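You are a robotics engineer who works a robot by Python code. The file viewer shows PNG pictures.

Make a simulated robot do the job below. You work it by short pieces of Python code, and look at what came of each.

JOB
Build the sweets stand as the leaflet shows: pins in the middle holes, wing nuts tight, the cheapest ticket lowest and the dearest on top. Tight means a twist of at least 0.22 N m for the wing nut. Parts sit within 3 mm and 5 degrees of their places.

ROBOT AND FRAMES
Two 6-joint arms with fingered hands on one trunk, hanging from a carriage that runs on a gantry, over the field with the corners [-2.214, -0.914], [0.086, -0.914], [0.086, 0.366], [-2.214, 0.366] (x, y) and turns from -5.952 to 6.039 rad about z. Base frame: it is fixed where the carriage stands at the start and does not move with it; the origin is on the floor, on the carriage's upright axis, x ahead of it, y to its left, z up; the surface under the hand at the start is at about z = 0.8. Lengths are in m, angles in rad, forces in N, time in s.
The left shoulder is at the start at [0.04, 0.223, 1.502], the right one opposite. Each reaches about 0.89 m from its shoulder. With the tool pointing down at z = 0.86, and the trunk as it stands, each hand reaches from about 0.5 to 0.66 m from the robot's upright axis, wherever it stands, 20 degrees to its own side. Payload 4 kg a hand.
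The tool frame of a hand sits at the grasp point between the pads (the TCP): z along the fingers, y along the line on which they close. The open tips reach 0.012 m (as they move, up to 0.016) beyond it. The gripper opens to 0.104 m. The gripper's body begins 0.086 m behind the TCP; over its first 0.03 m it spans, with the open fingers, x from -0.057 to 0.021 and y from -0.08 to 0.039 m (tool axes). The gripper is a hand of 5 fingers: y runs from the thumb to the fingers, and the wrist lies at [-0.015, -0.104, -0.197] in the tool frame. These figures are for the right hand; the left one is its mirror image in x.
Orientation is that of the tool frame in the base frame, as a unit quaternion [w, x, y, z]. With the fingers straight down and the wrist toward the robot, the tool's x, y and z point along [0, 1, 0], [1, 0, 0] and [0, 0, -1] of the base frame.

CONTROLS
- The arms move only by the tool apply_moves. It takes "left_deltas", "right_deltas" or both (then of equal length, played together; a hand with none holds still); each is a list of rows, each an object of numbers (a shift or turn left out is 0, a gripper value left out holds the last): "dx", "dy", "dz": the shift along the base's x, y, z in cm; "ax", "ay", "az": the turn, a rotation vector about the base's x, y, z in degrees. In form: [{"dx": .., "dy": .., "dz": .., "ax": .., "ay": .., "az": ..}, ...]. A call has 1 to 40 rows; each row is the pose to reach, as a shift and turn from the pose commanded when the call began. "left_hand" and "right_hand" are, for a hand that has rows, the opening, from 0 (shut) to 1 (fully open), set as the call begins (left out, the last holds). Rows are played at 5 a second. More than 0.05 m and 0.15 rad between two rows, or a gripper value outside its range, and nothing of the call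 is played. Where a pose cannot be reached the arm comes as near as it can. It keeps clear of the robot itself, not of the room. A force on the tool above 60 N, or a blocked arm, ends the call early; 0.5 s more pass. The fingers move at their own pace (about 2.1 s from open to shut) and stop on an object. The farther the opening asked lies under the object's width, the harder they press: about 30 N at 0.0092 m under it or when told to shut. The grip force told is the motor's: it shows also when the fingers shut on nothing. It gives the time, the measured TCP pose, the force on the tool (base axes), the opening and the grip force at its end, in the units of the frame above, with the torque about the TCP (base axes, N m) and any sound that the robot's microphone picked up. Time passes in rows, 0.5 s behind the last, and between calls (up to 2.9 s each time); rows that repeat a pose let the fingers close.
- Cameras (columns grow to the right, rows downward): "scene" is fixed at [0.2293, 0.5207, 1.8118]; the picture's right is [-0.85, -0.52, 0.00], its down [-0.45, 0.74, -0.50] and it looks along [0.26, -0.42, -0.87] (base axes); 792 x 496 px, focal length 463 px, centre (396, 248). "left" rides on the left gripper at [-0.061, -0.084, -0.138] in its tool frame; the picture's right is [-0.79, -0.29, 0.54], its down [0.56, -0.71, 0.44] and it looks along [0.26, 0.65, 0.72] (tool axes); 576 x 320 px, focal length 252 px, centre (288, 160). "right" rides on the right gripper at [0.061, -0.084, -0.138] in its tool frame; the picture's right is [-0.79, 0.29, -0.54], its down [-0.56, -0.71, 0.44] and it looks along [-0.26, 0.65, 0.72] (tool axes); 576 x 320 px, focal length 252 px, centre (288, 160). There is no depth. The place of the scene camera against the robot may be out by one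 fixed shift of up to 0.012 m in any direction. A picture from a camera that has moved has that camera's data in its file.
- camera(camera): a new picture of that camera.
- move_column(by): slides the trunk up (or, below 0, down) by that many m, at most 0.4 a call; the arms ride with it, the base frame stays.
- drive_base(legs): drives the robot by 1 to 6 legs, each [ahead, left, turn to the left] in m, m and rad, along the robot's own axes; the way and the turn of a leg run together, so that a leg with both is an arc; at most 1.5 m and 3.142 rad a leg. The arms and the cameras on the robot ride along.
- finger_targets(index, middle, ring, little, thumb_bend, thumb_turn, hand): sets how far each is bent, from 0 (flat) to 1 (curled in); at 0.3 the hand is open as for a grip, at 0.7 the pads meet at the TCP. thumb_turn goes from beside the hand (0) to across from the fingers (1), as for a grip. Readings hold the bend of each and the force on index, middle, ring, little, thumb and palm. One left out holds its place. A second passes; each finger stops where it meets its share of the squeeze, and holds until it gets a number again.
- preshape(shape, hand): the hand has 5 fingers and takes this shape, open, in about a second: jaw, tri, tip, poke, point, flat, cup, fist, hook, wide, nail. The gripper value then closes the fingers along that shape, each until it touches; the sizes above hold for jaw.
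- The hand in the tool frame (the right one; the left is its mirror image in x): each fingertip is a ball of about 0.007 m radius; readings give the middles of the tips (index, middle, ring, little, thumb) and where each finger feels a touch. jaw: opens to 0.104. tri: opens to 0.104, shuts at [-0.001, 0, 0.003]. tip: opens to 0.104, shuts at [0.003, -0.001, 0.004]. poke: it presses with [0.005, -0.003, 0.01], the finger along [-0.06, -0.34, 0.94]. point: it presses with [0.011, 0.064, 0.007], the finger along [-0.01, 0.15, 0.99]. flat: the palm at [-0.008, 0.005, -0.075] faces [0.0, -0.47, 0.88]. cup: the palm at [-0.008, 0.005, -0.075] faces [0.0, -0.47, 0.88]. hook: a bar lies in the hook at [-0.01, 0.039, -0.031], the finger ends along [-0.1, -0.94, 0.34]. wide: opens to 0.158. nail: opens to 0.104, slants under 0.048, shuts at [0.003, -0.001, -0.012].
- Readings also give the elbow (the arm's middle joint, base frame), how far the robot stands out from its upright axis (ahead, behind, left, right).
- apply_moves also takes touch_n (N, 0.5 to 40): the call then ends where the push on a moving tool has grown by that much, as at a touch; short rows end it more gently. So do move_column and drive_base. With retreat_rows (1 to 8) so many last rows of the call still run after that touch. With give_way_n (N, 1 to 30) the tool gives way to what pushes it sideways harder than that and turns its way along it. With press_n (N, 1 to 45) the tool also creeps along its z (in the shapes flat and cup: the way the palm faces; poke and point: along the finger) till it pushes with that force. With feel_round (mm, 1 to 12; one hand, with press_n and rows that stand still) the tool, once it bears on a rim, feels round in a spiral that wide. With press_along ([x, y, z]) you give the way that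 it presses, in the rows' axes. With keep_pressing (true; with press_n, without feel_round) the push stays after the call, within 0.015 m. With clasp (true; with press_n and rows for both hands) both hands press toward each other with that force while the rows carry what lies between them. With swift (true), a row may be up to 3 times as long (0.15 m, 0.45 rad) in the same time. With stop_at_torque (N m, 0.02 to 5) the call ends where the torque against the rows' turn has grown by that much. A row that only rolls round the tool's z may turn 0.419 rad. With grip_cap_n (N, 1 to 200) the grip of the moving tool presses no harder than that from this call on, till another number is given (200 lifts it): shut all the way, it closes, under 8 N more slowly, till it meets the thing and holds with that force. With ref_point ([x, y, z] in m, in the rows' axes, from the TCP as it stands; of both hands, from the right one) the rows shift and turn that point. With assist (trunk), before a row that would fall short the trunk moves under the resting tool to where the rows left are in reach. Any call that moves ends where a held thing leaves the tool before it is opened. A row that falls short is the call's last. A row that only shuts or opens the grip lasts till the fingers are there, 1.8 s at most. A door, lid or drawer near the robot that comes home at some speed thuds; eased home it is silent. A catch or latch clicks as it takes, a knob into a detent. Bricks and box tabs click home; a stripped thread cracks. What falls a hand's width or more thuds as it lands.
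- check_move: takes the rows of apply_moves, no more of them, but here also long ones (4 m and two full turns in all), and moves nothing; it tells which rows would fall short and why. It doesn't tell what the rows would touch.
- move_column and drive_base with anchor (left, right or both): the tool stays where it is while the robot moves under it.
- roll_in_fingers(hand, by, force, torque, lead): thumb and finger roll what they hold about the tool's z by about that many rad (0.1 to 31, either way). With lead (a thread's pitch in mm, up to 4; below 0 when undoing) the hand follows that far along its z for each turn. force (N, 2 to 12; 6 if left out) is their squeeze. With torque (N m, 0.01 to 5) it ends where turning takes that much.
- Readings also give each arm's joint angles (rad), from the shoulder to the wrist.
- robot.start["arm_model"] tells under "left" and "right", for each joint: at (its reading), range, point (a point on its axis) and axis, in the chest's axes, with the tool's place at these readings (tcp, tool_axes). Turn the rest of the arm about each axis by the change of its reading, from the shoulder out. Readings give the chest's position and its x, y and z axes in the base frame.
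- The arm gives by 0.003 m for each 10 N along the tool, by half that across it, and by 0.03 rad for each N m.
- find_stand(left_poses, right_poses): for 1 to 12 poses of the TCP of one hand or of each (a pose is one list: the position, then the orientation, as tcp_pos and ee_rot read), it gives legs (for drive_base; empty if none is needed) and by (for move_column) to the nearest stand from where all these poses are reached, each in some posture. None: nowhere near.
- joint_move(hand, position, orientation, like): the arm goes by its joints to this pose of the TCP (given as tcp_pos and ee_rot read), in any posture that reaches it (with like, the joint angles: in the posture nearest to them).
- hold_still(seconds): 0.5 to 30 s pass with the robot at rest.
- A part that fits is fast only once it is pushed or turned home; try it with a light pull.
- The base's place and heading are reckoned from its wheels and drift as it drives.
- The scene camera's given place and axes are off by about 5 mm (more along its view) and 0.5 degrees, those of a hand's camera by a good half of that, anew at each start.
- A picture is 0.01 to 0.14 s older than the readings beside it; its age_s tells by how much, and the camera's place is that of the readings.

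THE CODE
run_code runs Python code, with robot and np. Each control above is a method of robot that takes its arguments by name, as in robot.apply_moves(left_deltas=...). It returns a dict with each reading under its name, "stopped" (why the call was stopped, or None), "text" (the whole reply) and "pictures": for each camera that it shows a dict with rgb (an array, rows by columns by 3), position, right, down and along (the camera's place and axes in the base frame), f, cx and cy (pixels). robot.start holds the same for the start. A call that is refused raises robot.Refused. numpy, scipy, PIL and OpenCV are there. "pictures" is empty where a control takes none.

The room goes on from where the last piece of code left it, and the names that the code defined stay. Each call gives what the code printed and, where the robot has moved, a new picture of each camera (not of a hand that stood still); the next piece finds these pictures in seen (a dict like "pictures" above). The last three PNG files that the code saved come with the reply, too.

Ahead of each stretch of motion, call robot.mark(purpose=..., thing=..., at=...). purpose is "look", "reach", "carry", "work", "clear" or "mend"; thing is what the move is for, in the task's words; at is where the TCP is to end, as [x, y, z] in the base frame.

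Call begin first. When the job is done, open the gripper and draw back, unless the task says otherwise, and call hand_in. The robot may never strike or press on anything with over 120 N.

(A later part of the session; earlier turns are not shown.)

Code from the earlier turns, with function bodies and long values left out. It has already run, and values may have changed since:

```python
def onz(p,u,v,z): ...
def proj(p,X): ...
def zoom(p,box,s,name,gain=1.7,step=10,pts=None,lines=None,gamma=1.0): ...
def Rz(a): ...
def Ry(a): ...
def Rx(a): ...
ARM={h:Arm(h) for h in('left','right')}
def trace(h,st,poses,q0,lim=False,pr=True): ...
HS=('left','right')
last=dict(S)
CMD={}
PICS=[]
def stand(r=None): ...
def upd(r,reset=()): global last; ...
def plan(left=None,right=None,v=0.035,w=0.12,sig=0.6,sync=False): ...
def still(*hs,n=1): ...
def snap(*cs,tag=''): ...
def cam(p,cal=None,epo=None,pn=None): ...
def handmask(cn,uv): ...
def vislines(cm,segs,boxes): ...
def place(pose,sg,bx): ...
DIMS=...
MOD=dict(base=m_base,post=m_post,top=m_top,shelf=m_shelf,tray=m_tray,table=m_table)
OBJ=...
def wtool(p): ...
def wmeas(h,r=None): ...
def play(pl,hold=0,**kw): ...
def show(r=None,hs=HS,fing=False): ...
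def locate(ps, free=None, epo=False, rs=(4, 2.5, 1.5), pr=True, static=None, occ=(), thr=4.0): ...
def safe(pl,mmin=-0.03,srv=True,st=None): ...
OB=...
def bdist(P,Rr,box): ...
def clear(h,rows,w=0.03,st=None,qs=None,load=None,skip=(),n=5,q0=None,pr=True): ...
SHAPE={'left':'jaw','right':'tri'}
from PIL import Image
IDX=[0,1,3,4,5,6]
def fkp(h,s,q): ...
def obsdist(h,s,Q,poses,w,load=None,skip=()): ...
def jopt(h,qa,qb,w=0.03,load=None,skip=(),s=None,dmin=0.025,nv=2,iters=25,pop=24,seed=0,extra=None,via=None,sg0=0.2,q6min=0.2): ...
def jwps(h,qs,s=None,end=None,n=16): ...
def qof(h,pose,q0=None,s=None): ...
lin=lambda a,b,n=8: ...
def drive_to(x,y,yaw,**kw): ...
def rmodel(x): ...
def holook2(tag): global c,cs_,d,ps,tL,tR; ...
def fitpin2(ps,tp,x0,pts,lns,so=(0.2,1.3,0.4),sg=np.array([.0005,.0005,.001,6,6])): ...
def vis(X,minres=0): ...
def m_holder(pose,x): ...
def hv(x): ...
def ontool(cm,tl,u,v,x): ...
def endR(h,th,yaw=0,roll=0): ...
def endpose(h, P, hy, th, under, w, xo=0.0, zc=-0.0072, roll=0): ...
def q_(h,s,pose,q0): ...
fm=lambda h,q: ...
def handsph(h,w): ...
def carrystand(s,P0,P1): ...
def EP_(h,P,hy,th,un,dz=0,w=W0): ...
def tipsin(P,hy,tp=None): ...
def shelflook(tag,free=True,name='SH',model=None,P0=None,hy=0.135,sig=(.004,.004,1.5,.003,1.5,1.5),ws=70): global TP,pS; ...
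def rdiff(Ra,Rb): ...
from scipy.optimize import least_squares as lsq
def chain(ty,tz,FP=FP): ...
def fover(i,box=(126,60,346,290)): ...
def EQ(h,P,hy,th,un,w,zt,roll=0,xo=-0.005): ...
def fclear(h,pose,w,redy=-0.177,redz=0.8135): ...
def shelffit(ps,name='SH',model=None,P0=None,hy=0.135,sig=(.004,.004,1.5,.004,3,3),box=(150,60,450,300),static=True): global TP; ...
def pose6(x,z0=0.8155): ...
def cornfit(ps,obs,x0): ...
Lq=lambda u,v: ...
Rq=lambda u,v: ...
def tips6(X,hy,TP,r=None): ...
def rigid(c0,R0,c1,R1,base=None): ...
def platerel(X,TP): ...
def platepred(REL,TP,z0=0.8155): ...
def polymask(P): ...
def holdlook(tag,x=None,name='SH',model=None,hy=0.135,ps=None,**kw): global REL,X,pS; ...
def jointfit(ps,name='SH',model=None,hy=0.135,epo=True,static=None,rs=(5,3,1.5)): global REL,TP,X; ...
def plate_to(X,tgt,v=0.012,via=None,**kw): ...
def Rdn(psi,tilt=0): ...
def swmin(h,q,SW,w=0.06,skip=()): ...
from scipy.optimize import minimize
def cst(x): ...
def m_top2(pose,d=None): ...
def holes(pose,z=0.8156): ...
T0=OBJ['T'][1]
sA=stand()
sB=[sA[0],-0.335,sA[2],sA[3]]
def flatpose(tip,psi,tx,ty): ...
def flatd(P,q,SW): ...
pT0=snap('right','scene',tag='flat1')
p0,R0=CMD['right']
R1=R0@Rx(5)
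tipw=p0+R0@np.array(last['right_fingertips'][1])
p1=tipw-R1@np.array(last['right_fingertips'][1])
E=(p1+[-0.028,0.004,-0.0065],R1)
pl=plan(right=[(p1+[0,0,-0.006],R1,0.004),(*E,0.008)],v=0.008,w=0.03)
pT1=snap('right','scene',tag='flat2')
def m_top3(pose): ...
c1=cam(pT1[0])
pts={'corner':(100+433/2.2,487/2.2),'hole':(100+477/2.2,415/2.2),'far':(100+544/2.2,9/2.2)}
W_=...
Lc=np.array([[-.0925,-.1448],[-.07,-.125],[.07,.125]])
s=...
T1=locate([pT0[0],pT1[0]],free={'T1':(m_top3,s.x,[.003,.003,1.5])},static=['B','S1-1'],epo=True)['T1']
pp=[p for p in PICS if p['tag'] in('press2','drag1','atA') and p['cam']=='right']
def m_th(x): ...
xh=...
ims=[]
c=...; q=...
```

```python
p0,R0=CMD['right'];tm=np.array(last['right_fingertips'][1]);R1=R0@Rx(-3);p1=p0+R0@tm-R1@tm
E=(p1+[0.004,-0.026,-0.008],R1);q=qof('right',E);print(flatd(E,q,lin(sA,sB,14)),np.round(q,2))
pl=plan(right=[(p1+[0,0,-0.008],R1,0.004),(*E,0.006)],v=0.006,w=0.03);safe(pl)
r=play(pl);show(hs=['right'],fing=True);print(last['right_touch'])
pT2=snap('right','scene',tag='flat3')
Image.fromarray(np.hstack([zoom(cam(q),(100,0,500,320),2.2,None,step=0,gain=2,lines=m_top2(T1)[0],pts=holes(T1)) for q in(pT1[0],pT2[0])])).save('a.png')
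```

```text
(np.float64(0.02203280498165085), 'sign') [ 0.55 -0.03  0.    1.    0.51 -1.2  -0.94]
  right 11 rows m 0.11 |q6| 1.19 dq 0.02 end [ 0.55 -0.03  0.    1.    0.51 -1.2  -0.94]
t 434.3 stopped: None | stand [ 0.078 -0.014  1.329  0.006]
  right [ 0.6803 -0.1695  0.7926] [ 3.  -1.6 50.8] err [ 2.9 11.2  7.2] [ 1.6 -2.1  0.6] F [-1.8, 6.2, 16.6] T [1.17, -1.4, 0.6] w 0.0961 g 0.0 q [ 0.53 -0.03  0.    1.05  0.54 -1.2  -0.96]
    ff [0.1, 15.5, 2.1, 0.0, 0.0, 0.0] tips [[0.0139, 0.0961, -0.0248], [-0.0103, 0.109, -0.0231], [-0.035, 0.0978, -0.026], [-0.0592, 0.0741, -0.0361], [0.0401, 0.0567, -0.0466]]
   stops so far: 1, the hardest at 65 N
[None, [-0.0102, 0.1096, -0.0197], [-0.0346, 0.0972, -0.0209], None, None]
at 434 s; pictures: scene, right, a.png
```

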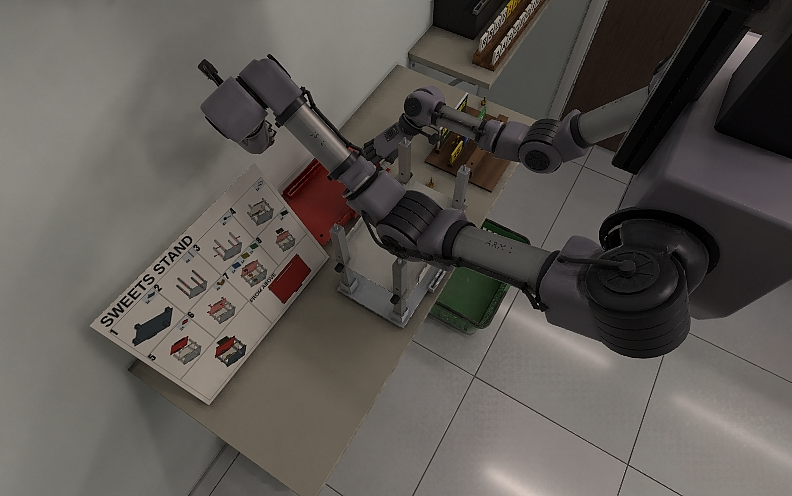

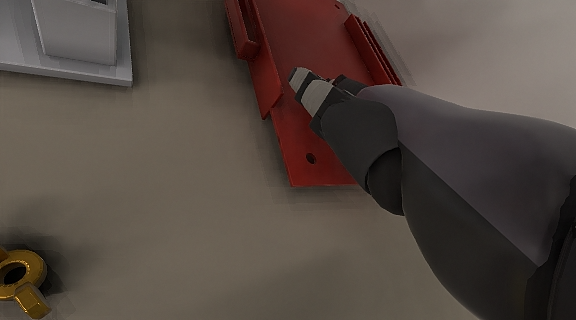

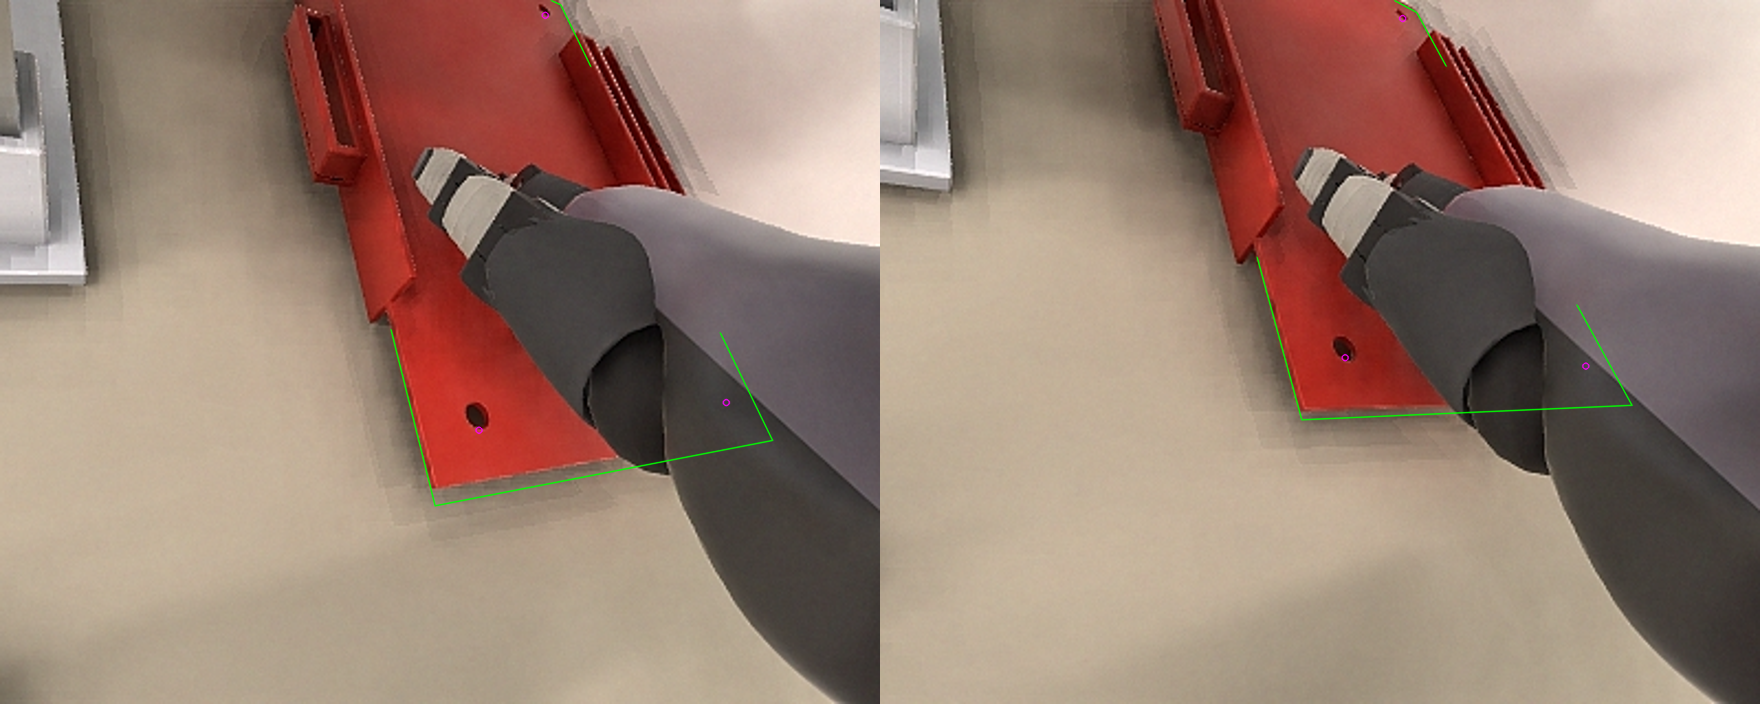

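```python
HD=xh[3:].copy()
def m_T(x):
    a=m_top3(x[:3]);b=m_holder(x[:3],HD);return list(a[0])+list(b[0]),list(a[1])+list(b[1])
del OBJ['T1']
T1=locate([pT0[0],pT1[0],pT2[0]],free={'T1':(m_T,[T1[0],T1[1]+0.004,T1[2]],[.003,.003,1.5])},static=['B','S1-1'],epo=True,rs=(6,4,2.5,1.5))['T1']
MOD['topT']=lambda pose,d:m_T(pose);DIMS['topT']=None
OBJ['T1']=['topT',T1.copy(),pT0[0]['i'],10**6]
def setred(T):
    R=Rz(T[2]);c=np.r_[T[:2],0]
    OB['red']=(c+[0,0,0.8146],[0.0925,0.145,0.001],R);OB['redlipF']=(c+R@[-0.091,0,0.818],[0.0015,0.085,0.017],R);OB['redlipB']=(c+R@[0.079,0,0.82],[0.014,0.088,0.02],R)
setred(T1)
def Qpose(T,lean=0,dz=0,xb=-0.1008):
    R=Rz(T[2])@Ry(lean)@Rdn(96);mid=np.array([-0.0045,0,0.0035]);return (np.r_[T[:2],0.818+dz]+Rz(T[2])@[xb,0,0]-R@mid,R)
SH0=dict(SHAPE);SHAPE['left']='tip'
T2=np.array([0.778,-0.325,0.0])
for zt in(1.329,):
 for lean in (0,6):
  for ys,yw in((-0.55,0),(-0.50,-5),(-0.46,-10),(-0.42,-15),(-0.46,-15),(-0.40,-20)):
    s=[0.08,ys,zt,np.radians(yw)];rows=[Qpose(T1+(T2-T1)*u,lean) for u in np.linspace(0,1,12)]
    q=q_('left',s,rows[0],[0.8,0.2,0,0.8,-0.9,-1.3,1.5])
    if q is None:print(lean,ys,yw,None);continue
    qs=trace('left',s,rows,q,pr=False);print(lean,ys,yw,np.round(qs[0],2),np.round(qs[-1],2));clear('left',rows,0.07,st=s,qs=qs,skip=('red','table','redlipF','redlipB'),n=3)
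SHAPE.update(SH0)
```

```text
T1 [ 0.7768 -0.0227 -4.522 ] +- [0.0002 0.0004 0.1302]
epo [ 0.002   0.002  -0.0072] r/T1:53(0.22) r/B:44(0.16) r/T1:50(0.20) r/B:96(0.21) r/T1:41(0.21) r/B:33(0.14)
0 -0.55 0 [ 0.92  0.24  0.    0.16 -0.57 -1.05  1.69] [ 0.75 -0.24  0.    0.5  -0.79 -1.52  2.01]
  clear left sign-hand23 13mm@11; shelf-hand36 17mm@0; shelf2-hand37 18mm@0
0 -0.5 -5 [ 0.62  0.26  0.    0.71 -0.44 -1.34  1.63] [ 0.7  -0.25  0.    0.59 -0.78 -1.6   2.05]
  clear left sign-hand23 13mm@11; shelf-hand36 17mm@0; shelf2-hand37 18mm@0
0 -0.46 -10 [ 0.48  0.3   0.    0.93 -0.38 -1.48  1.67] [ 0.66 -0.24  0.    0.67 -0.76 -1.66  2.08]
  clear left sign-hand23 13mm@11; shelf-hand36 17mm@0; shelf2-hand37 18mm@0
0 -0.42 -15 [ 0.37  0.33  0.    1.09 -0.33 -1.58  1.73] [ 0.64 -0.22  0.    0.71 -0.73 -1.71  2.13]
  clear left sign-hand23 13mm@11; post-1-1-arm8 17mm@0; shelf-hand36 17mm@0
0 -0.46 -15 [ 0.37  0.4   0.    1.05 -0.26 -1.53  1.71] [ 0.58 -0.16  0.    0.83 -0.71 -1.72  2.05]
  clear left sign-hand23 13mm@11; shelf-hand36 17mm@0; shelf2-hand37 18mm@0
0 -0.4 -20 [ 0.26  0.4   0.    1.21 -0.24 -1.66  1.8 ] [ 0.59 -0.18  0.    0.81 -0.69 -1.77  2.14]
  clear left post-1-1-arm8 -6mm@0; pinNR-arm7 5mm@0; sign-hand23 13mm@11
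6 -0.55 0 None
6 -0.5 -5 [ 0.75  0.25  0.    0.48 -0.49 -1.33  1.61] [ 0.84 -0.23  0.    0.34 -0.72 -1.59  2.06]
  clear left sign-hand21 24mm@11; shelf-hand35 27mm@0; shelf2-hand36 29mm@0
6 -0.46 -10 [ 0.58  0.29  0.    0.78 -0.42 -1.5   1.62] [ 0.78 -0.22  0.    0.47 -0.69 -1.67  2.08]
  clear left sign-hand21 24mm@11; shelf-hand35 27mm@0; shelf2-hand36 29mm@0
6 -0.42 -15 [ 0.45  0.32  0.    0.96 -0.35 -1.62  1.67] [ 0.74 -0.21  0.    0.54 -0.66 -1.73  2.11]
  clear left sign-hand21 24mm@11; post-1-1-arm8 25mm@0; shelf-hand35 27mm@0
6 -0.46 -15 [ 0.46  0.39  0.    0.92 -0.3  -1.56  1.64] [ 0.67 -0.15  0.    0.68 -0.66 -1.76  2.03]
  clear left sign-hand21 24mm@11; shelf-hand35 27mm@0; shelf2-hand36 29mm@0
6 -0.4 -20 [ 0.34  0.39  0.    1.1  -0.26 -1.7   1.73] [ 0.68 -0.16  0.    0.67 -0.62 -1.8   2.11]
  clear left post-1-1-arm9 3mm@0; pinNR-arm7 18mm@0; sign-hand21 24mm@11
at 434 s; pictures: none, as the robot has not moved
```

```python
sc=[p for p in PICS if p['cam']=='scene' and p['tag']=='sh_over2'][-1]
cs=cam(sc)
def boxl(bx):
    c,h,R=bx;V=[np.array(c)+R@(np.array(h)*[a,b,d]) for a in(-1,1) for b in(-1,1) for d in(-1,1)];return [(V[i],V[j]) for i in range(8) for j in range(i) if bin(i^j).count('1')==1]
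a=zoom(cam([p for p in PICS if p['cam']=='scene' and p['tag']=='sh_down'][-1]),(380,0,600,130),4,None,step=0,gain=2.2,lines=boxl(OB['wshelf'])+boxl(OB['letters']))
cand=[p['i'] for p in PICS if p['cam']!='scene' and (lambda c:((np.array([0.8,-0.85,0.95])-c['position'])@c['along']>0.1) and 20<proj(c,[0.8,-0.85,0.95])[0]<556 and 10<proj(c,[0.8,-0.85,0.95])[1]<310 and not handmask(p['cam'],proj(c,[[0.8,-0.85,0.95]]))[0])(cam(p))]
print(cand)
ims=[zoom(cam(PICS[i]),(0,0,576,320),1.5,None,step=0,gain=2.2,lines=boxl(OB['wshelf'])+boxl(OB['letters'])) for i in (cand[0],cand[-1])]
Image.fromarray(a).save('a.png');Image.fromarray(np.hstack(ims)).save('b.png')
```

```text
[6, 9, 11, 43, 46, 49, 52, 91, 94, 97, 99, 104, 107, 110, 112, 117, 120, 123, 125, 127, 132, 135, 139, 143, 146, 149, 153, 156, 159, 162, 165, 172, 175, 178, 180, 183, 186, 189, 192, 195, 217, 223, 226, 228, 231, 234, 235, 238, 241, 244]
at 434 s; pictures: a.png, b.png
```

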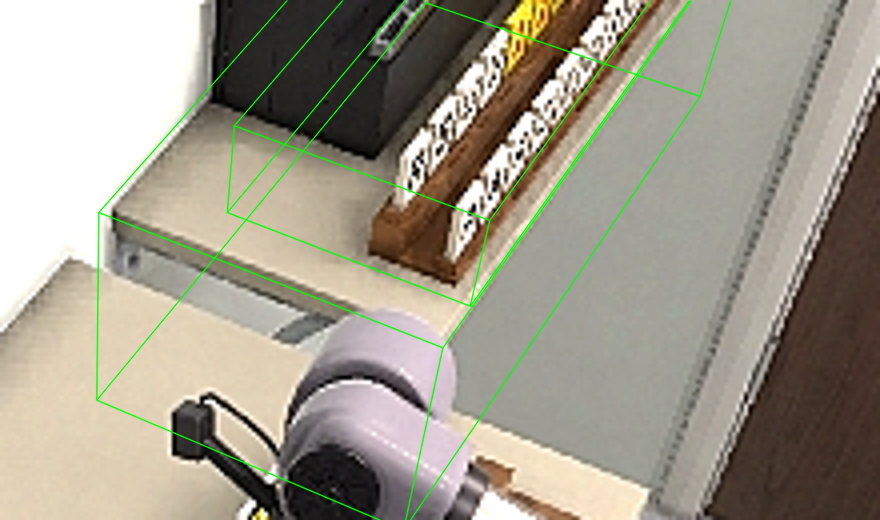

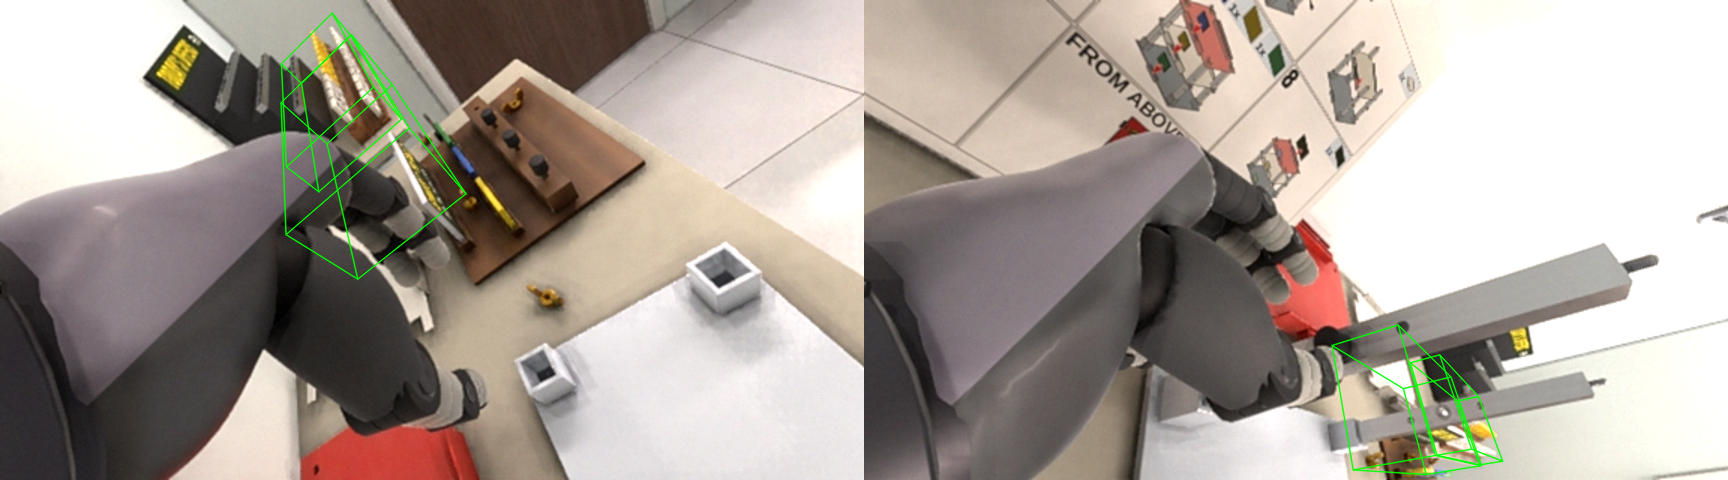

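```python
OB['board']=([0.81,-0.98,0.98],[0.085,0.24,0.18],np.eye(3))
sA=stand();sC=[0.08,-0.46,sA[2],np.radians(-14)]
for h in HS:CMD[h]=wmeas(h)
CMD['right']=(CMD['right'][0]-[0.003,0.011,0.007],CMD['right'][1])
p0,R0=CMD['right']
lift=(p0+[0.004,0.004,0.06],R0);park=(np.array([0.665,-0.225,1.01]),endR('right',40,0,-8))
ql_=qof('right',lift);qp=qof('right',park,[0.8,-0.1,0,1.2,0.2,-1.8,1.8]);print(np.round(qp,2))
SHAPE['right']='tri'
print(swmin('right',qp,lin(sA,sC,20),0.1),swmin('left',np.array(last['left_joint angles']),lin(sA,sC,20),0.1))
J=jopt('right',ql_,qp,w=0.104,iters=12,dmin=0.04)
pl=plan(right=[(p0+[0.003,0.008,0.02],R0,0.012),lift]+jwps('right',J),v=0.035,w=0.14);safe(pl)
tipsF=np.array(last['right_fingertips'])
for i,(p,R) in enumerate(pl['right']):
    Y=p+tipsF@R.T;d=min((bdist(Y,np.full(5,0.01),bx).min(),k) for k,bx in OB.items());print(i,np.round(p,3),round(d[0],3),d[1],end=' | ')
```

```text
Traceback (most recent call last):
  File "code225", line 8, in <module>
    ql_=qof('right',lift);qp=qof('right',park,[0.8,-0.1,0,1.2,0.2,-1.8,1.8]);print(np.round(qp,2))
                             ~~~^^^^^^^^^^^^^^^^^^^^^^^^^^^^^^^^^^^^^^^^^^^^
  File "code118", line 43, in qof
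    q,e=ikw(h,s or stand(),pose[0],pose[1],np.array(last[h+'_joint angles'] if q0 is None else q0,float));assert e<2e-3,e;return q
                                                                                                                 ^^^^^^
AssertionError: 0.015156928531463151
at 434 s; pictures: none, as the robot has not moved
```

```python
for qq in ([0.62,-0.05,0,1.25,0.2,-1.85,1.75],[0.55,-0.05,0,1.3,0.2,-1.85,1.75],[0.5,-0.05,0,1.4,0.2,-1.9,1.75]):
    qq=np.array(qq);P=fkp('right',sA,qq);print(np.round(P[0],3),np.round(P[1][:,2],2),round(swmin('right',qq,lin(sA,sC,20),0.1),3))
print(swmin('left',np.array(last['left_joint angles']),lin(sA,sC,20),0.1))
```

```text
[ 0.672 -0.187  0.908] [ 0.06  0.77 -0.64] -0.016
[ 0.65  -0.188  0.887] [ 0.05  0.77 -0.64] -0.02
[ 0.633 -0.19   0.892] [ 0.04  0.77 -0.64] -0.012
0.02997380130474208
at 434 s; pictures: none, as the robot has not moved
```

```python
qh=np.array([0.88,-0.12,0,0.9,0.2,-1.85,1.8]);SW=lin(sA,sC,12)
def cst(x):
    q=qh.copy();q[IDX]+=x;d=np.array([obsdist('right',s,[q],[fkp('right',s,q)],0.1)[0] for s in SW])
    return 0.5*x@x+4000*(np.maximum(0.04-d,0)**2).sum()+10*max(0.08-ARM['right'].margin(q),0)
res=[]
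for x0 in ([-0.2,0.07,0.6,0,0,0],[-0.1,0.1,0.4,0,0,0]):
    r=minimize(cst,x0,method='Nelder-Mead',options=dict(maxfev=400,initial_simplex=np.vstack([x0,np.array(x0)+0.1*np.eye(6)])));q=qh.copy();q[IDX]+=r.x;res.append((r.fun,q))
    print(round(r.fun,2),np.round(q,2),round(swmin('right',q,lin(sA,sC,24),0.1),3),np.round(fkp('right',sA,q)[0],3),np.round(fkp('right',sA,q)[1][:,2],2))
qp=min(res,key=lambda x:x[0])[1]
J=jopt('right',ql_,qp,w=0.104,iters=12,dmin=0.04)
pl=plan(right=[(p0+[0.003,0.008,0.02],R0,0.012),lift]+jwps('right',J),v=0.035,w=0.14);safe(pl)
tipsF=np.array(last['right_fingertips'])
for i,(p,R) in enumerate(pl['right']):
    Y=p+tipsF@R.T;d=min((bdist(Y,np.full(5,0.01),bx).min(),k) for k,bx in OB.items());print(i,np.round(p,3),round(d[0],3),d[1],end=' | ')
```

```text
0.08 [ 0.91  0.19  0.    1.11  0.1  -1.93  1.72] 0.038 [ 0.731 -0.37   1.037] [ 0.22  0.56 -0.8 ]
0.09 [ 0.83  0.06  0.    1.26  0.12 -1.93  1.74] 0.037 [ 0.734 -0.278  1.034] [ 0.22  0.64 -0.73]
  jopt right cost 0.66 len 0.28 rot 2.72 slack -0.000 margin 0.08
  right 25 rows m 0.08 |q6| 1.19 dq 0.14 end [ 0.91  0.19  0.    1.11  0.1  -1.93  1.72]
0 [ 0.677 -0.179  0.787] -0.01 red | 1 [ 0.678 -0.176  0.794] -0.006 red | 2 [ 0.68  -0.174  0.809] 0.009 red | 3 [ 0.681 -0.176  0.834] 0.033 red | 4 [ 0.681 -0.183  0.851] 0.047 red | 5 [ 0.682 -0.191  0.861] 0.049 red | 6 [ 0.683 -0.2    0.87 ] 0.052 red | 7 [ 0.684 -0.209  0.88 ] 0.055 red | 8 [ 0.686 -0.217  0.889] 0.062 red | 9 [ 0.688 -0.226  0.899] 0.073 table | 10 [ 0.691 -0.234  0.909] 0.077 table | 11 [ 0.694 -0.243  0.92 ] 0.079 wall | 12 [ 0.698 -0.252  0.93 ] 0.08 wall | 13 [ 0.701 -0.261  0.94 ] 0.083 wall | 14 [ 0.705 -0.27   0.95 ] 0.084 wall | 15 [ 0.709 -0.28   0.96 ] 0.087 wall | 16 [ 0.713 -0.29   0.97 ] 0.091 wall | 17 [ 0.717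 -0.301  0.98 ] 0.092 wall | 18 [ 0.72  -0.312  0.99 ] 0.095 wall | 19 [ 0.724 -0.323  1.   ] 0.099 wall | 20 [ 0.726 -0.335  1.01 ] 0.105 wall | 21 [ 0.729 -0.348  1.02 ] 0.11 sign | 22 [ 0.73 -0.36  1.03] 0.114 sign | 23 [ 0.731 -0.368  1.036] 0.115 sign | 24 [ 0.731 -0.37   1.037] 0.115 sign |
at 434 s; pictures: scene
```

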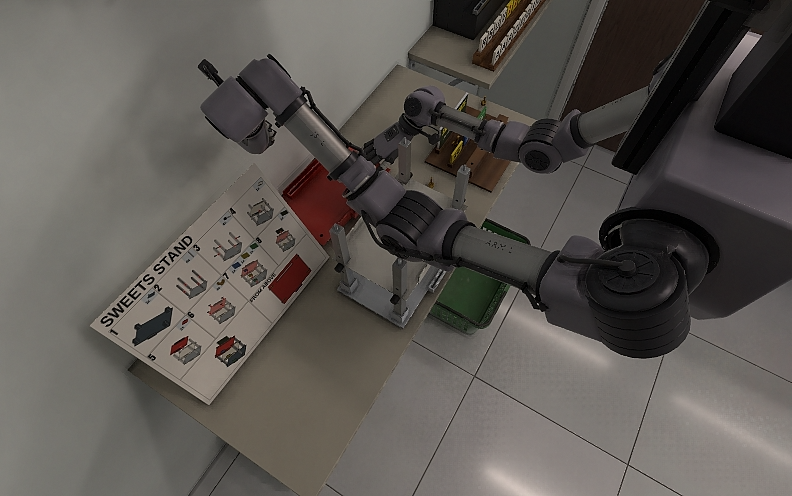

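```python
qp=res[1][1]
J=jopt('right',ql_,qp,w=0.104,iters=12,dmin=0.04)
pl=plan(right=[(p0+[0.003,0.008,0.02],R0,0.012),lift]+jwps('right',J),v=0.035,w=0.15);safe(pl)
dm=[min(bdist(p+tipsF@R.T,np.full(5,0.01),bx).min() for k,bx in OB.items()) for p,R in pl['right']];print(np.round(dm,3));assert min(dm[4:])>0.03
robot.mark(purpose='clear',thing='red top',at=list(pl['right'][-1][0]))
r=play(pl);assert not r['stopped'],r['stopped']
robot.mark(purpose='reach',thing='red top',at=list(Qpose(T1,3)[0]))
upd(robot.preshape(shape='tri',hand='right'));upd(robot.preshape(shape='tip',hand='left'));SHAPE['left']='tip'
m=[swmin(h,np.array(last[h+'_joint angles']),lin(stand(),sC,24),0.104) for h in HS];print(m);assert min(m)>0.022
drive_to(sC[0],sC[1],sC[3])
pS=snap('left','right','scene',tag='atC')
locate(pS,epo=True,rs=(8,4,2.5,1.5))
for h in HS:CMD[h]=wmeas(h)
show(fing=True)
q=pS[0];c=cam(q);m=m_T(T1);Image.fromarray(zoom(c,(0,0,576,320),2.5,None,step=0,gain=2,lines=vislines(c,m[0],m[1])+boxl(OB['sign'])+boxl(OB['tray']))).save('a.png')
```

```text
jopt right cost 0.59 len 0.23 rot 2.61 slack 0.000 margin 0.08
  right 23 rows m 0.08 |q6| 1.19 dq 0.16 end [ 0.83  0.06  0.    1.26  0.12 -1.93  1.74]
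[-0.011 -0.006  0.008  0.033  0.048  0.052  0.055  0.06   0.065  0.073  0.081  0.081  0.084  0.086  0.087  0.091  0.093  0.096  0.099  0.105  0.109  0.112
  0.112]
[np.float64(0.029424575130801815), np.float64(0.03596884826635807)]
t 444.3 stopped: None | stand [ 0.076 -0.444  1.329 -0.241]
  left [ 0.8004 -0.5341  1.1627] [-50.   51.4  29.9] err [0. 0. 0.] [0. 0. 0.] F [-0.3, 0.7, 0.2] T [0.0, 0.0, 0.0] w 0.1021 g 0.1 q [ 1.02 -0.12  0.    1.19  0.37 -1.7   1.64]
  right [ 0.643  -0.8528  1.0305] [  12.6   45.3 -105.8] err [0. 0. 0.] [0. 0. 0.] F [0.5, -0.1, 0.2] T [-0.01, -0.02, 0.0] w 0.0976 g 0.1 q [ 0.81  0.08  0.    1.3   0.2  -1.92  1.78]
   stops so far: 1, the hardest at 65 N
Traceback (most recent call last):
  File "code228", line 13, in <module>
    locate(pS,epo=True,rs=(8,4,2.5,1.5))
    ~~~~~~^^^^^^^^^^^^^^^^^^^^^^^^^^^^^^
  File "code39", line 26, in locate
    s=least_squares(lambda y:f(x0+y*sg),np.zeros(len(x0)),max_nfev=15,diff_step=None);X,e,pn=unpack(x0+s.x*sg)
  File "code39", line 26, in <lambda>
    s=least_squares(lambda y:f(x0+y*sg),np.zeros(len(x0)),max_nfev=15,diff_step=None);X,e,pn=unpack(x0+s.x*sg)
                             ~^^^^^^^^^
  File "code39", line 24, in f
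    q=np.concatenate([edgeres(C_[j],M[k] if s is None else s,E) for j,k,E,s in obs])/0.4
      ~~~~~~~~~~~~~~^^^^^^^^^^^^^^^^^^^^^^^^^^^^^^^^^^^^^^^^^^^^^^^^^^^^^^^^^^^^^^^^
ValueError: need at least one array to concatenate
at 445 s; pictures: scene, right, left
```

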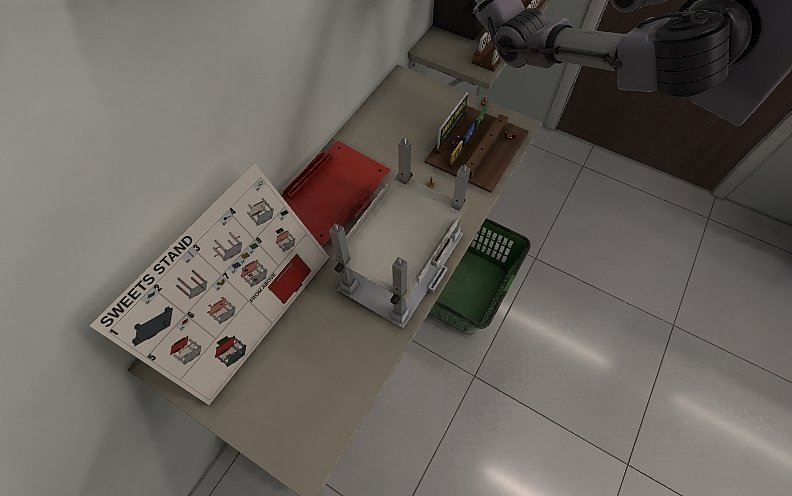

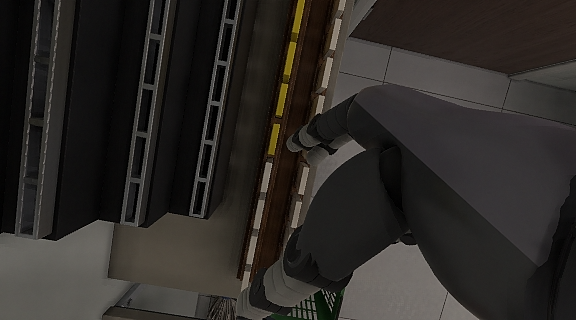

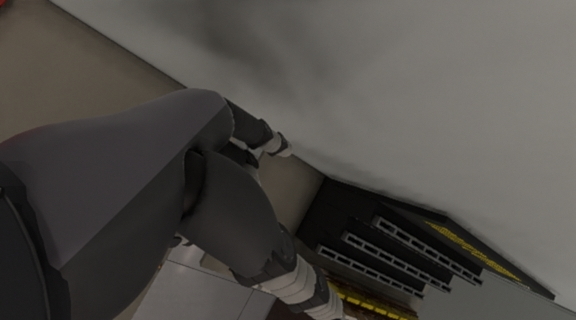

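```python
for h in HS:CMD[h]=wmeas(h)
s=stand();T2=np.array([0.778,-0.335,-2.0])
rows=[Qpose(T1+(T2-T1)*u,3) for u in np.linspace(0,1,12)]
q=qof('left',rows[0],[0.5,0.3,0,0.9,-0.3,-1.5,1.7]);qs=trace('left',s,rows,q,pr=False);print(np.round(qs[0],2),np.round(qs[-1],2));clear('left',rows,0.07,qs=qs,skip=('red','table','redlipF','redlipB'),n=4)
H1=(rows[0][0]+[0.012,-0.012,0.055],rows[0][1]);qh1=qof('left',H1,q);clear('left',[H1,rows[0]],0.1,qs=[qh1,q],skip=('red','table','redlipF','redlipB'))
J=jopt('left',last['left_joint angles'],qh1,w=0.104,iters=14,dmin=0.035)
pl=plan(left=jwps('left',J,end=H1),v=0.04,w=0.14);safe(pl);clear('left',pl['left'],0.104)
```

```text
[ 0.45  0.34  0.    0.96 -0.34 -1.55  1.68] [ 0.68 -0.21  0.    0.65 -0.71 -1.7   2.06]
  clear left sign-hand23 20mm@11; shelf-hand35 22mm@0; shelf2-hand36 24mm@0; post-1-1-arm7 32mm@0
  clear left shelf-hand35 22mm@1; shelf2-hand36 24mm@1; post-1-1-arm7 32mm@1; post1-1-hand37 37mm@1; pinFR-hand36 37mm@1
  jopt left cost 0.80 len 0.60 rot 1.36 slack 0.000 margin 0.08
  left 18 rows m 0.08 |q6| 1.70 dq 0.10 end [ 0.49  0.35  0.    1.08 -0.34 -1.7   1.61]
  clear left redlipF-hand0 30mm@17; shelf-hand23 31mm@17; wall-hand3 34mm@0; shelf2-hand21 35mm@17; post-1-1-arm8 36mm@17
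at 447 s; pictures: scene
```

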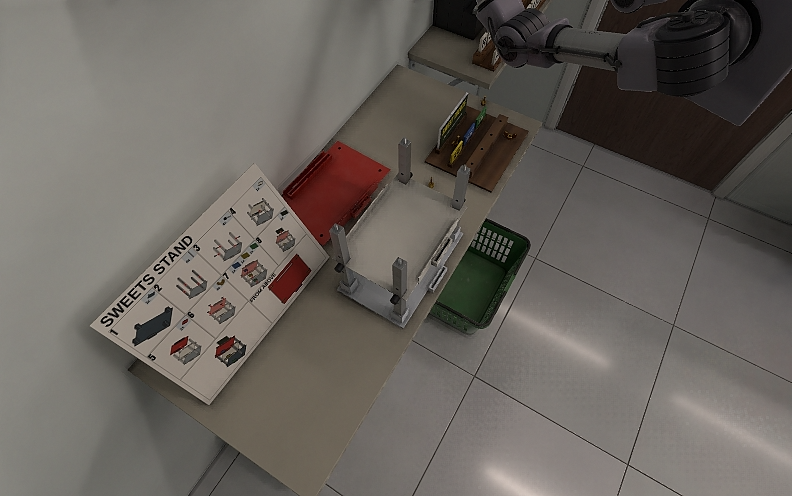

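```python
r=play(pl,left_hand=0.88);show(hs=['left'],fing=True)
pS=snap('left','scene',tag='Qhover')
q=pS[0];c=cam(q);m=m_T(T1);st=[MOD[o[0]](o[1],DIMS[o[0]]) for k,o in OBJ.items() if o[2]<=q['i']<=o[3]]
Image.fromarray(zoom(c,(0,0,576,320),2.8,None,step=0,gain=2,lines=vislines(c,sum([list(a[0]) for a in st],[]),sum([list(a[1]) for a in st],[])))).save('a.png')
```

```text
t 452.7 stopped: None | stand [ 0.075 -0.446  1.328 -0.242]
  left [ 0.6835 -0.0282  0.8789] [ 2.7 -0.  91.5] err [-0.4 -1.3  2.2] [-0.3 -0.2  0.1] F [0.1, 0.4, -0.5] T [-0.03, 0.0, 0.0] w 0.0929 g 0.1 q [ 0.48  0.35  0.    1.11 -0.34 -1.72  1.61]
    ff [0.0, 0.0, 0.1, 0.1, 0.0, 0.1] tips [[-0.0101, 0.052, 0.0051], [0.0108, -0.0029, -0.0465], [0.0253, -0.0075, -0.0543], [0.0422, -0.0101, -0.0615], [0.0, -0.0532, 0.0029]]
   stops so far: 1, the hardest at 65 N
at 453 s; pictures: scene, left, a.png
```

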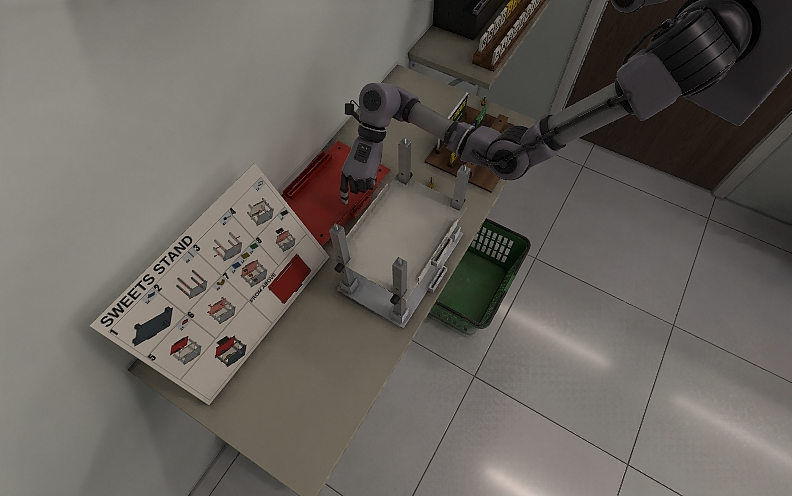

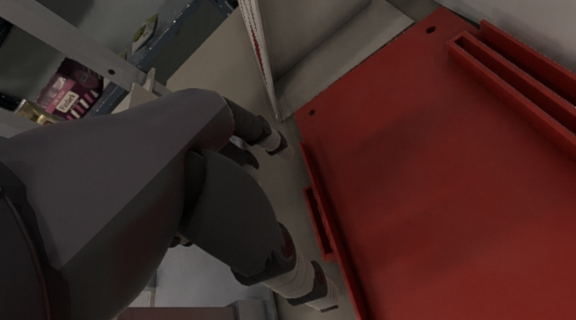

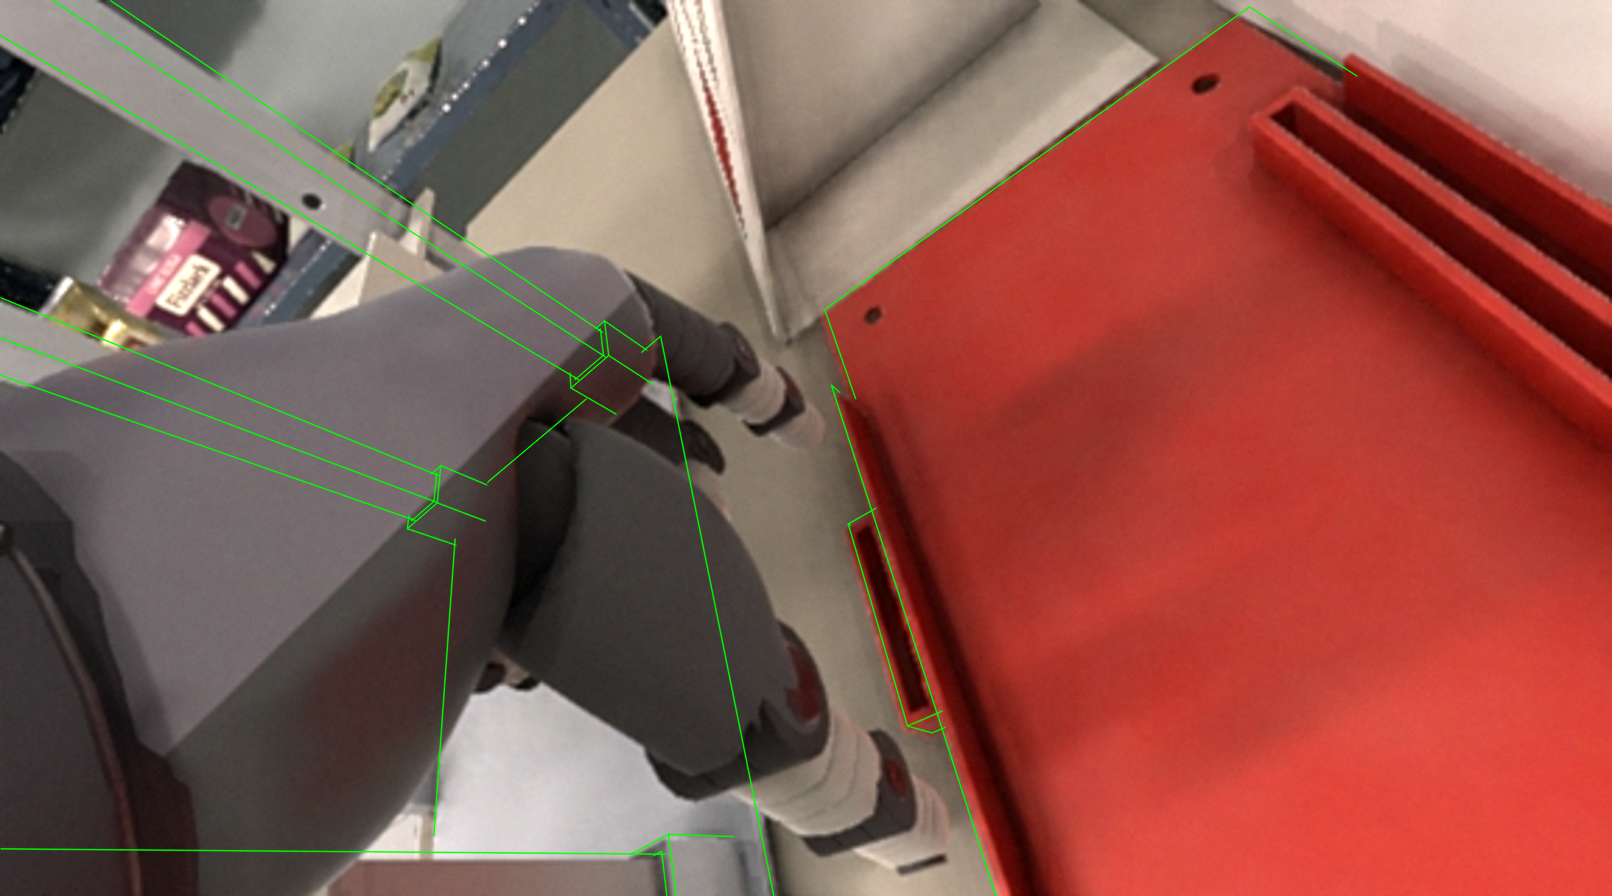

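```python
HD[4]=0.8315
locate(pS,epo=True,rs=(6,4,2.5,1.5))
T1n=locate(pS[:1],free={'T1':(m_T,T1,[.002,.002,1.0])},static=['B','S1-1','S11','S-11','S-1-1'],epo=True,rs=(3,2,1.5))['T1']
tp=wtool(pS[0]);print(T1,T1n,np.round(tp[0]-wmeas('left')[0],4))
CMD['left']=(wmeas('left')[0]-[-0.0004,-0.0013,0.0022],wmeas('left')[1])
def Qpose(T,lean=0,dz=0,xb=-0.1015):
    R=Rz(T[2])@Ry(lean)@Rdn(96);mid=np.array([-0.0047,0,0.0038]);return (np.r_[T[:2],0.818+dz]+Rz(T[2])@[xb,0,0]-R@mid,R)
G=Qpose(T1n,3);G=(G[0]-(tp[0]-wmeas('left')[0]),G[1])
pl=plan(left=[(G[0]+[-0.002,0,0.03],G[1]),(*G,0.008)],v=0.014);safe(pl);clear('left',pl['left'],0.093,skip=('red','table','redlipF','redlipB'))
r=play(pl,touch_n=5);show(hs=['left'],fing=True)
pS=snap('left','scene',tag='Qdown')
T1n=locate(pS[:1],free={'T1':(m_T,T1n,[.002,.002,1.0])},static=['B','S1-1','S11','S-11','S-1-1'],rs=(4,2.5,1.5))['T1']
tp=wtool(pS[0]);print('tips in plate frame',np.round((tp[0]+np.array(last['left_fingertips'])[[0,4]]@tp[1].T-np.r_[T1n[:2],0])@Rz(T1n[2]),4))
c=cam(pS[0]);m=m_T(T1n);Image.fromarray(zoom(c,(200,80,450,320),3.5,None,step=0,gain=2,lines=vislines(c,m[0],m[1]))).save('a.png')
```

```text
epo [ 0.0045  0.0022 -0.0063] l/S11:21(0.20) l/T1:34(0.25)
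T1 [ 0.7763 -0.0221 -4.474 ] +- [0.0011 0.0015 0.2308]
epo [ 0.0042  0.0029 -0.0059] l/T1:35(0.26) l/S11:21(0.17)
[ 0.7768 -0.0227 -4.522 ] [ 0.7763 -0.0221 -4.474 ] [-0.0006 -0.0009  0.0003]
  left 9 rows m 0.32 |q6| 1.55 dq 0.04 end [ 0.46  0.35  0.    0.95 -0.33 -1.55  1.67]
  clear left shelf-hand23 17mm@4; shelf2-hand23 18mm@3; post-1-1-arm7 26mm@3; post1-1-hand37 35mm@4; pinFR-hand36 35mm@5
t 458.1 stopped: None | stand [ 0.075 -0.446  1.328 -0.242]
  left [ 0.6694 -0.0148  0.8225] [ 3.2 -0.6 91.5] err [-1.8 -1.4  0.8] [ 0.3  0.2 -0. ] F [-0.2, 0.2, -1.0] T [0.01, 0.02, 0.0] w 0.0929 g 0.1 q [ 0.43  0.34  0.    0.99 -0.34 -1.57  1.68]
    ff [0.0, 0.0, 0.0, 0.1, 0.0, 0.1] tips [[-0.0101, 0.052, 0.0051], [0.0108, -0.0029, -0.0465], [0.0253, -0.0075, -0.0543], [0.0422, -0.0101, -0.0615], [0.0, -0.0532, 0.0029]]
   stops so far: 1, the hardest at 65 N
T1 [ 0.7777 -0.0205 -3.7885] +- [0.0008 0.0011 0.3496]
epo [ 0.0042  0.0029 -0.0059] l/T1:20(0.06) l/S11:21(0.14)
tips in plate frame [[-0.104   0.0504  0.8175]
 [-0.104  -0.0553  0.8192]]
at 458 s; pictures: scene, left, a.png
```

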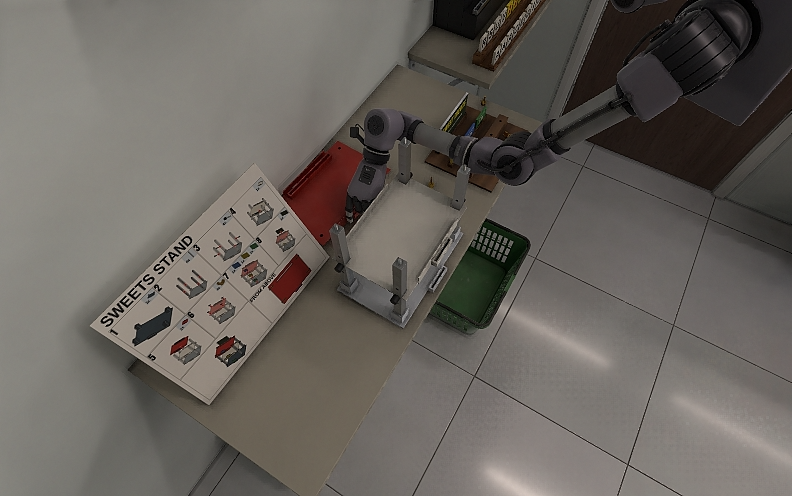

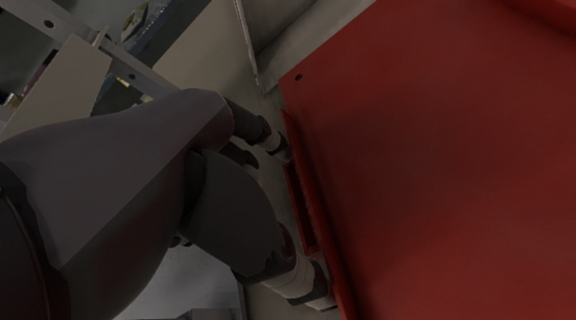

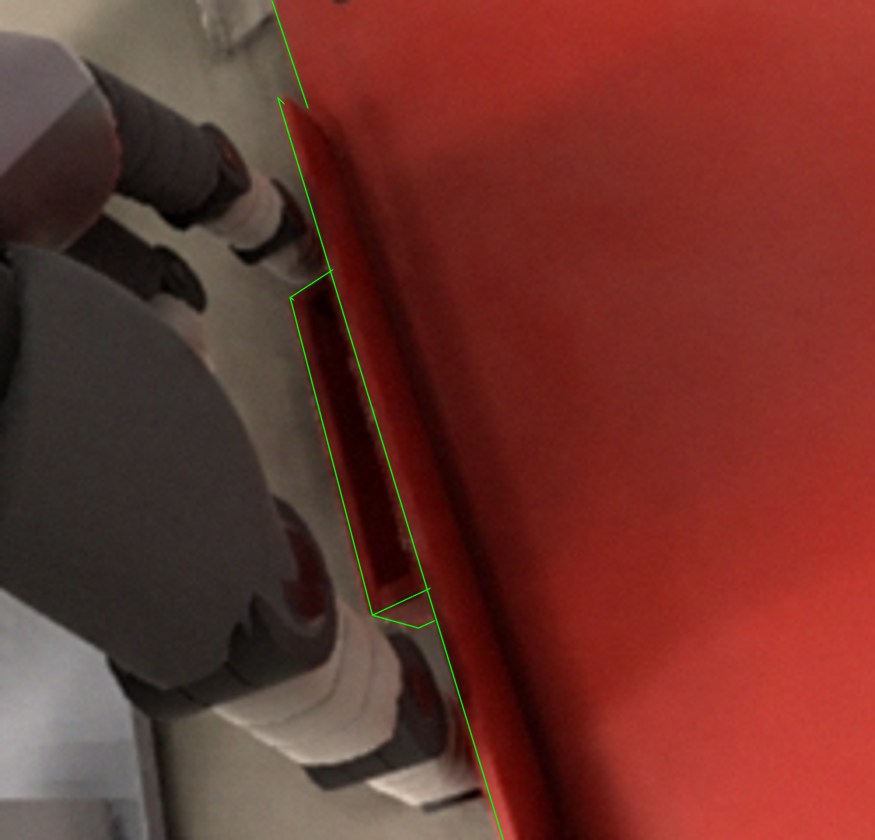

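```python
p0,R0=CMD['left'];E=(p0+Rz(T1n[2])@[0.004,0.002,-0.0005],R0)
play({'left':[((p0+E[0])/2,R0),E,E]})
r=play(still('left',n=4),left_hand=0.0,grip_cap_n=18);show(hs=['left'],fing=True);print(last['left_touch'])
pS=snap('left','scene',tag='Qgrip')
T1n=locate(pS[:1],free={'T1':(m_T,T1n,[.002,.002,1.0])},static=['B','S1-1','S11','S-11','S-1-1'],rs=(4,2.5,1.5))['T1']
tp=wtool(pS[0]);print('tips in plate frame',np.round((tp[0]+np.array(last['left_fingertips'])[[0,4]]@tp[1].T-np.r_[T1n[:2],0])@Rz(T1n[2]),4))
c=cam(pS[0]);m=m_T(T1n);Image.fromarray(zoom(c,(200,80,450,320),3.5,None,step=0,gain=2,lines=vislines(c,m[0],m[1]))).save('a.png')
```

```text
t 463.4 stopped: None | stand [ 0.075 -0.446  1.328 -0.242]
  left [ 0.6753 -0.0133  0.822 ] [ 3.1 -0.6 91.7] err [-0.  -1.7  0.8] [0.3 0.1 0.2] F [-0.2, 1.0, -0.2] T [-0.02, 0.02, 0.09] w 0.0745 g 18.0 q [ 0.45  0.34  0.    0.96 -0.34 -1.56  1.68]
    ff [13.6, 0.0, 0.0, 0.1, 12.3, 0.1] tips [[-0.0091, 0.0382, 0.0047], [0.0097, -0.0028, -0.0593], [0.0274, -0.0056, -0.0648], [0.0428, -0.0076, -0.0708], [-0.0003, -0.0394, 0.0042]]
   stops so far: 1, the hardest at 65 N
[[-0.0085, 0.0337, 0.0051], None, None, None, [-0.0001, -0.0362, 0.0039]]
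T1 [ 0.7789 -0.0205 -4.067 ] +- [0.001  0.0011 0.4581]
epo [ 0.0042  0.0029 -0.0059] l/T1:20(0.19) l/S11:24(0.13)
tips in plate frame [[-0.0999  0.0389  0.8168]
 [-0.1007 -0.0392  0.817 ]]
at 464 s; pictures: scene, left, a.png
```

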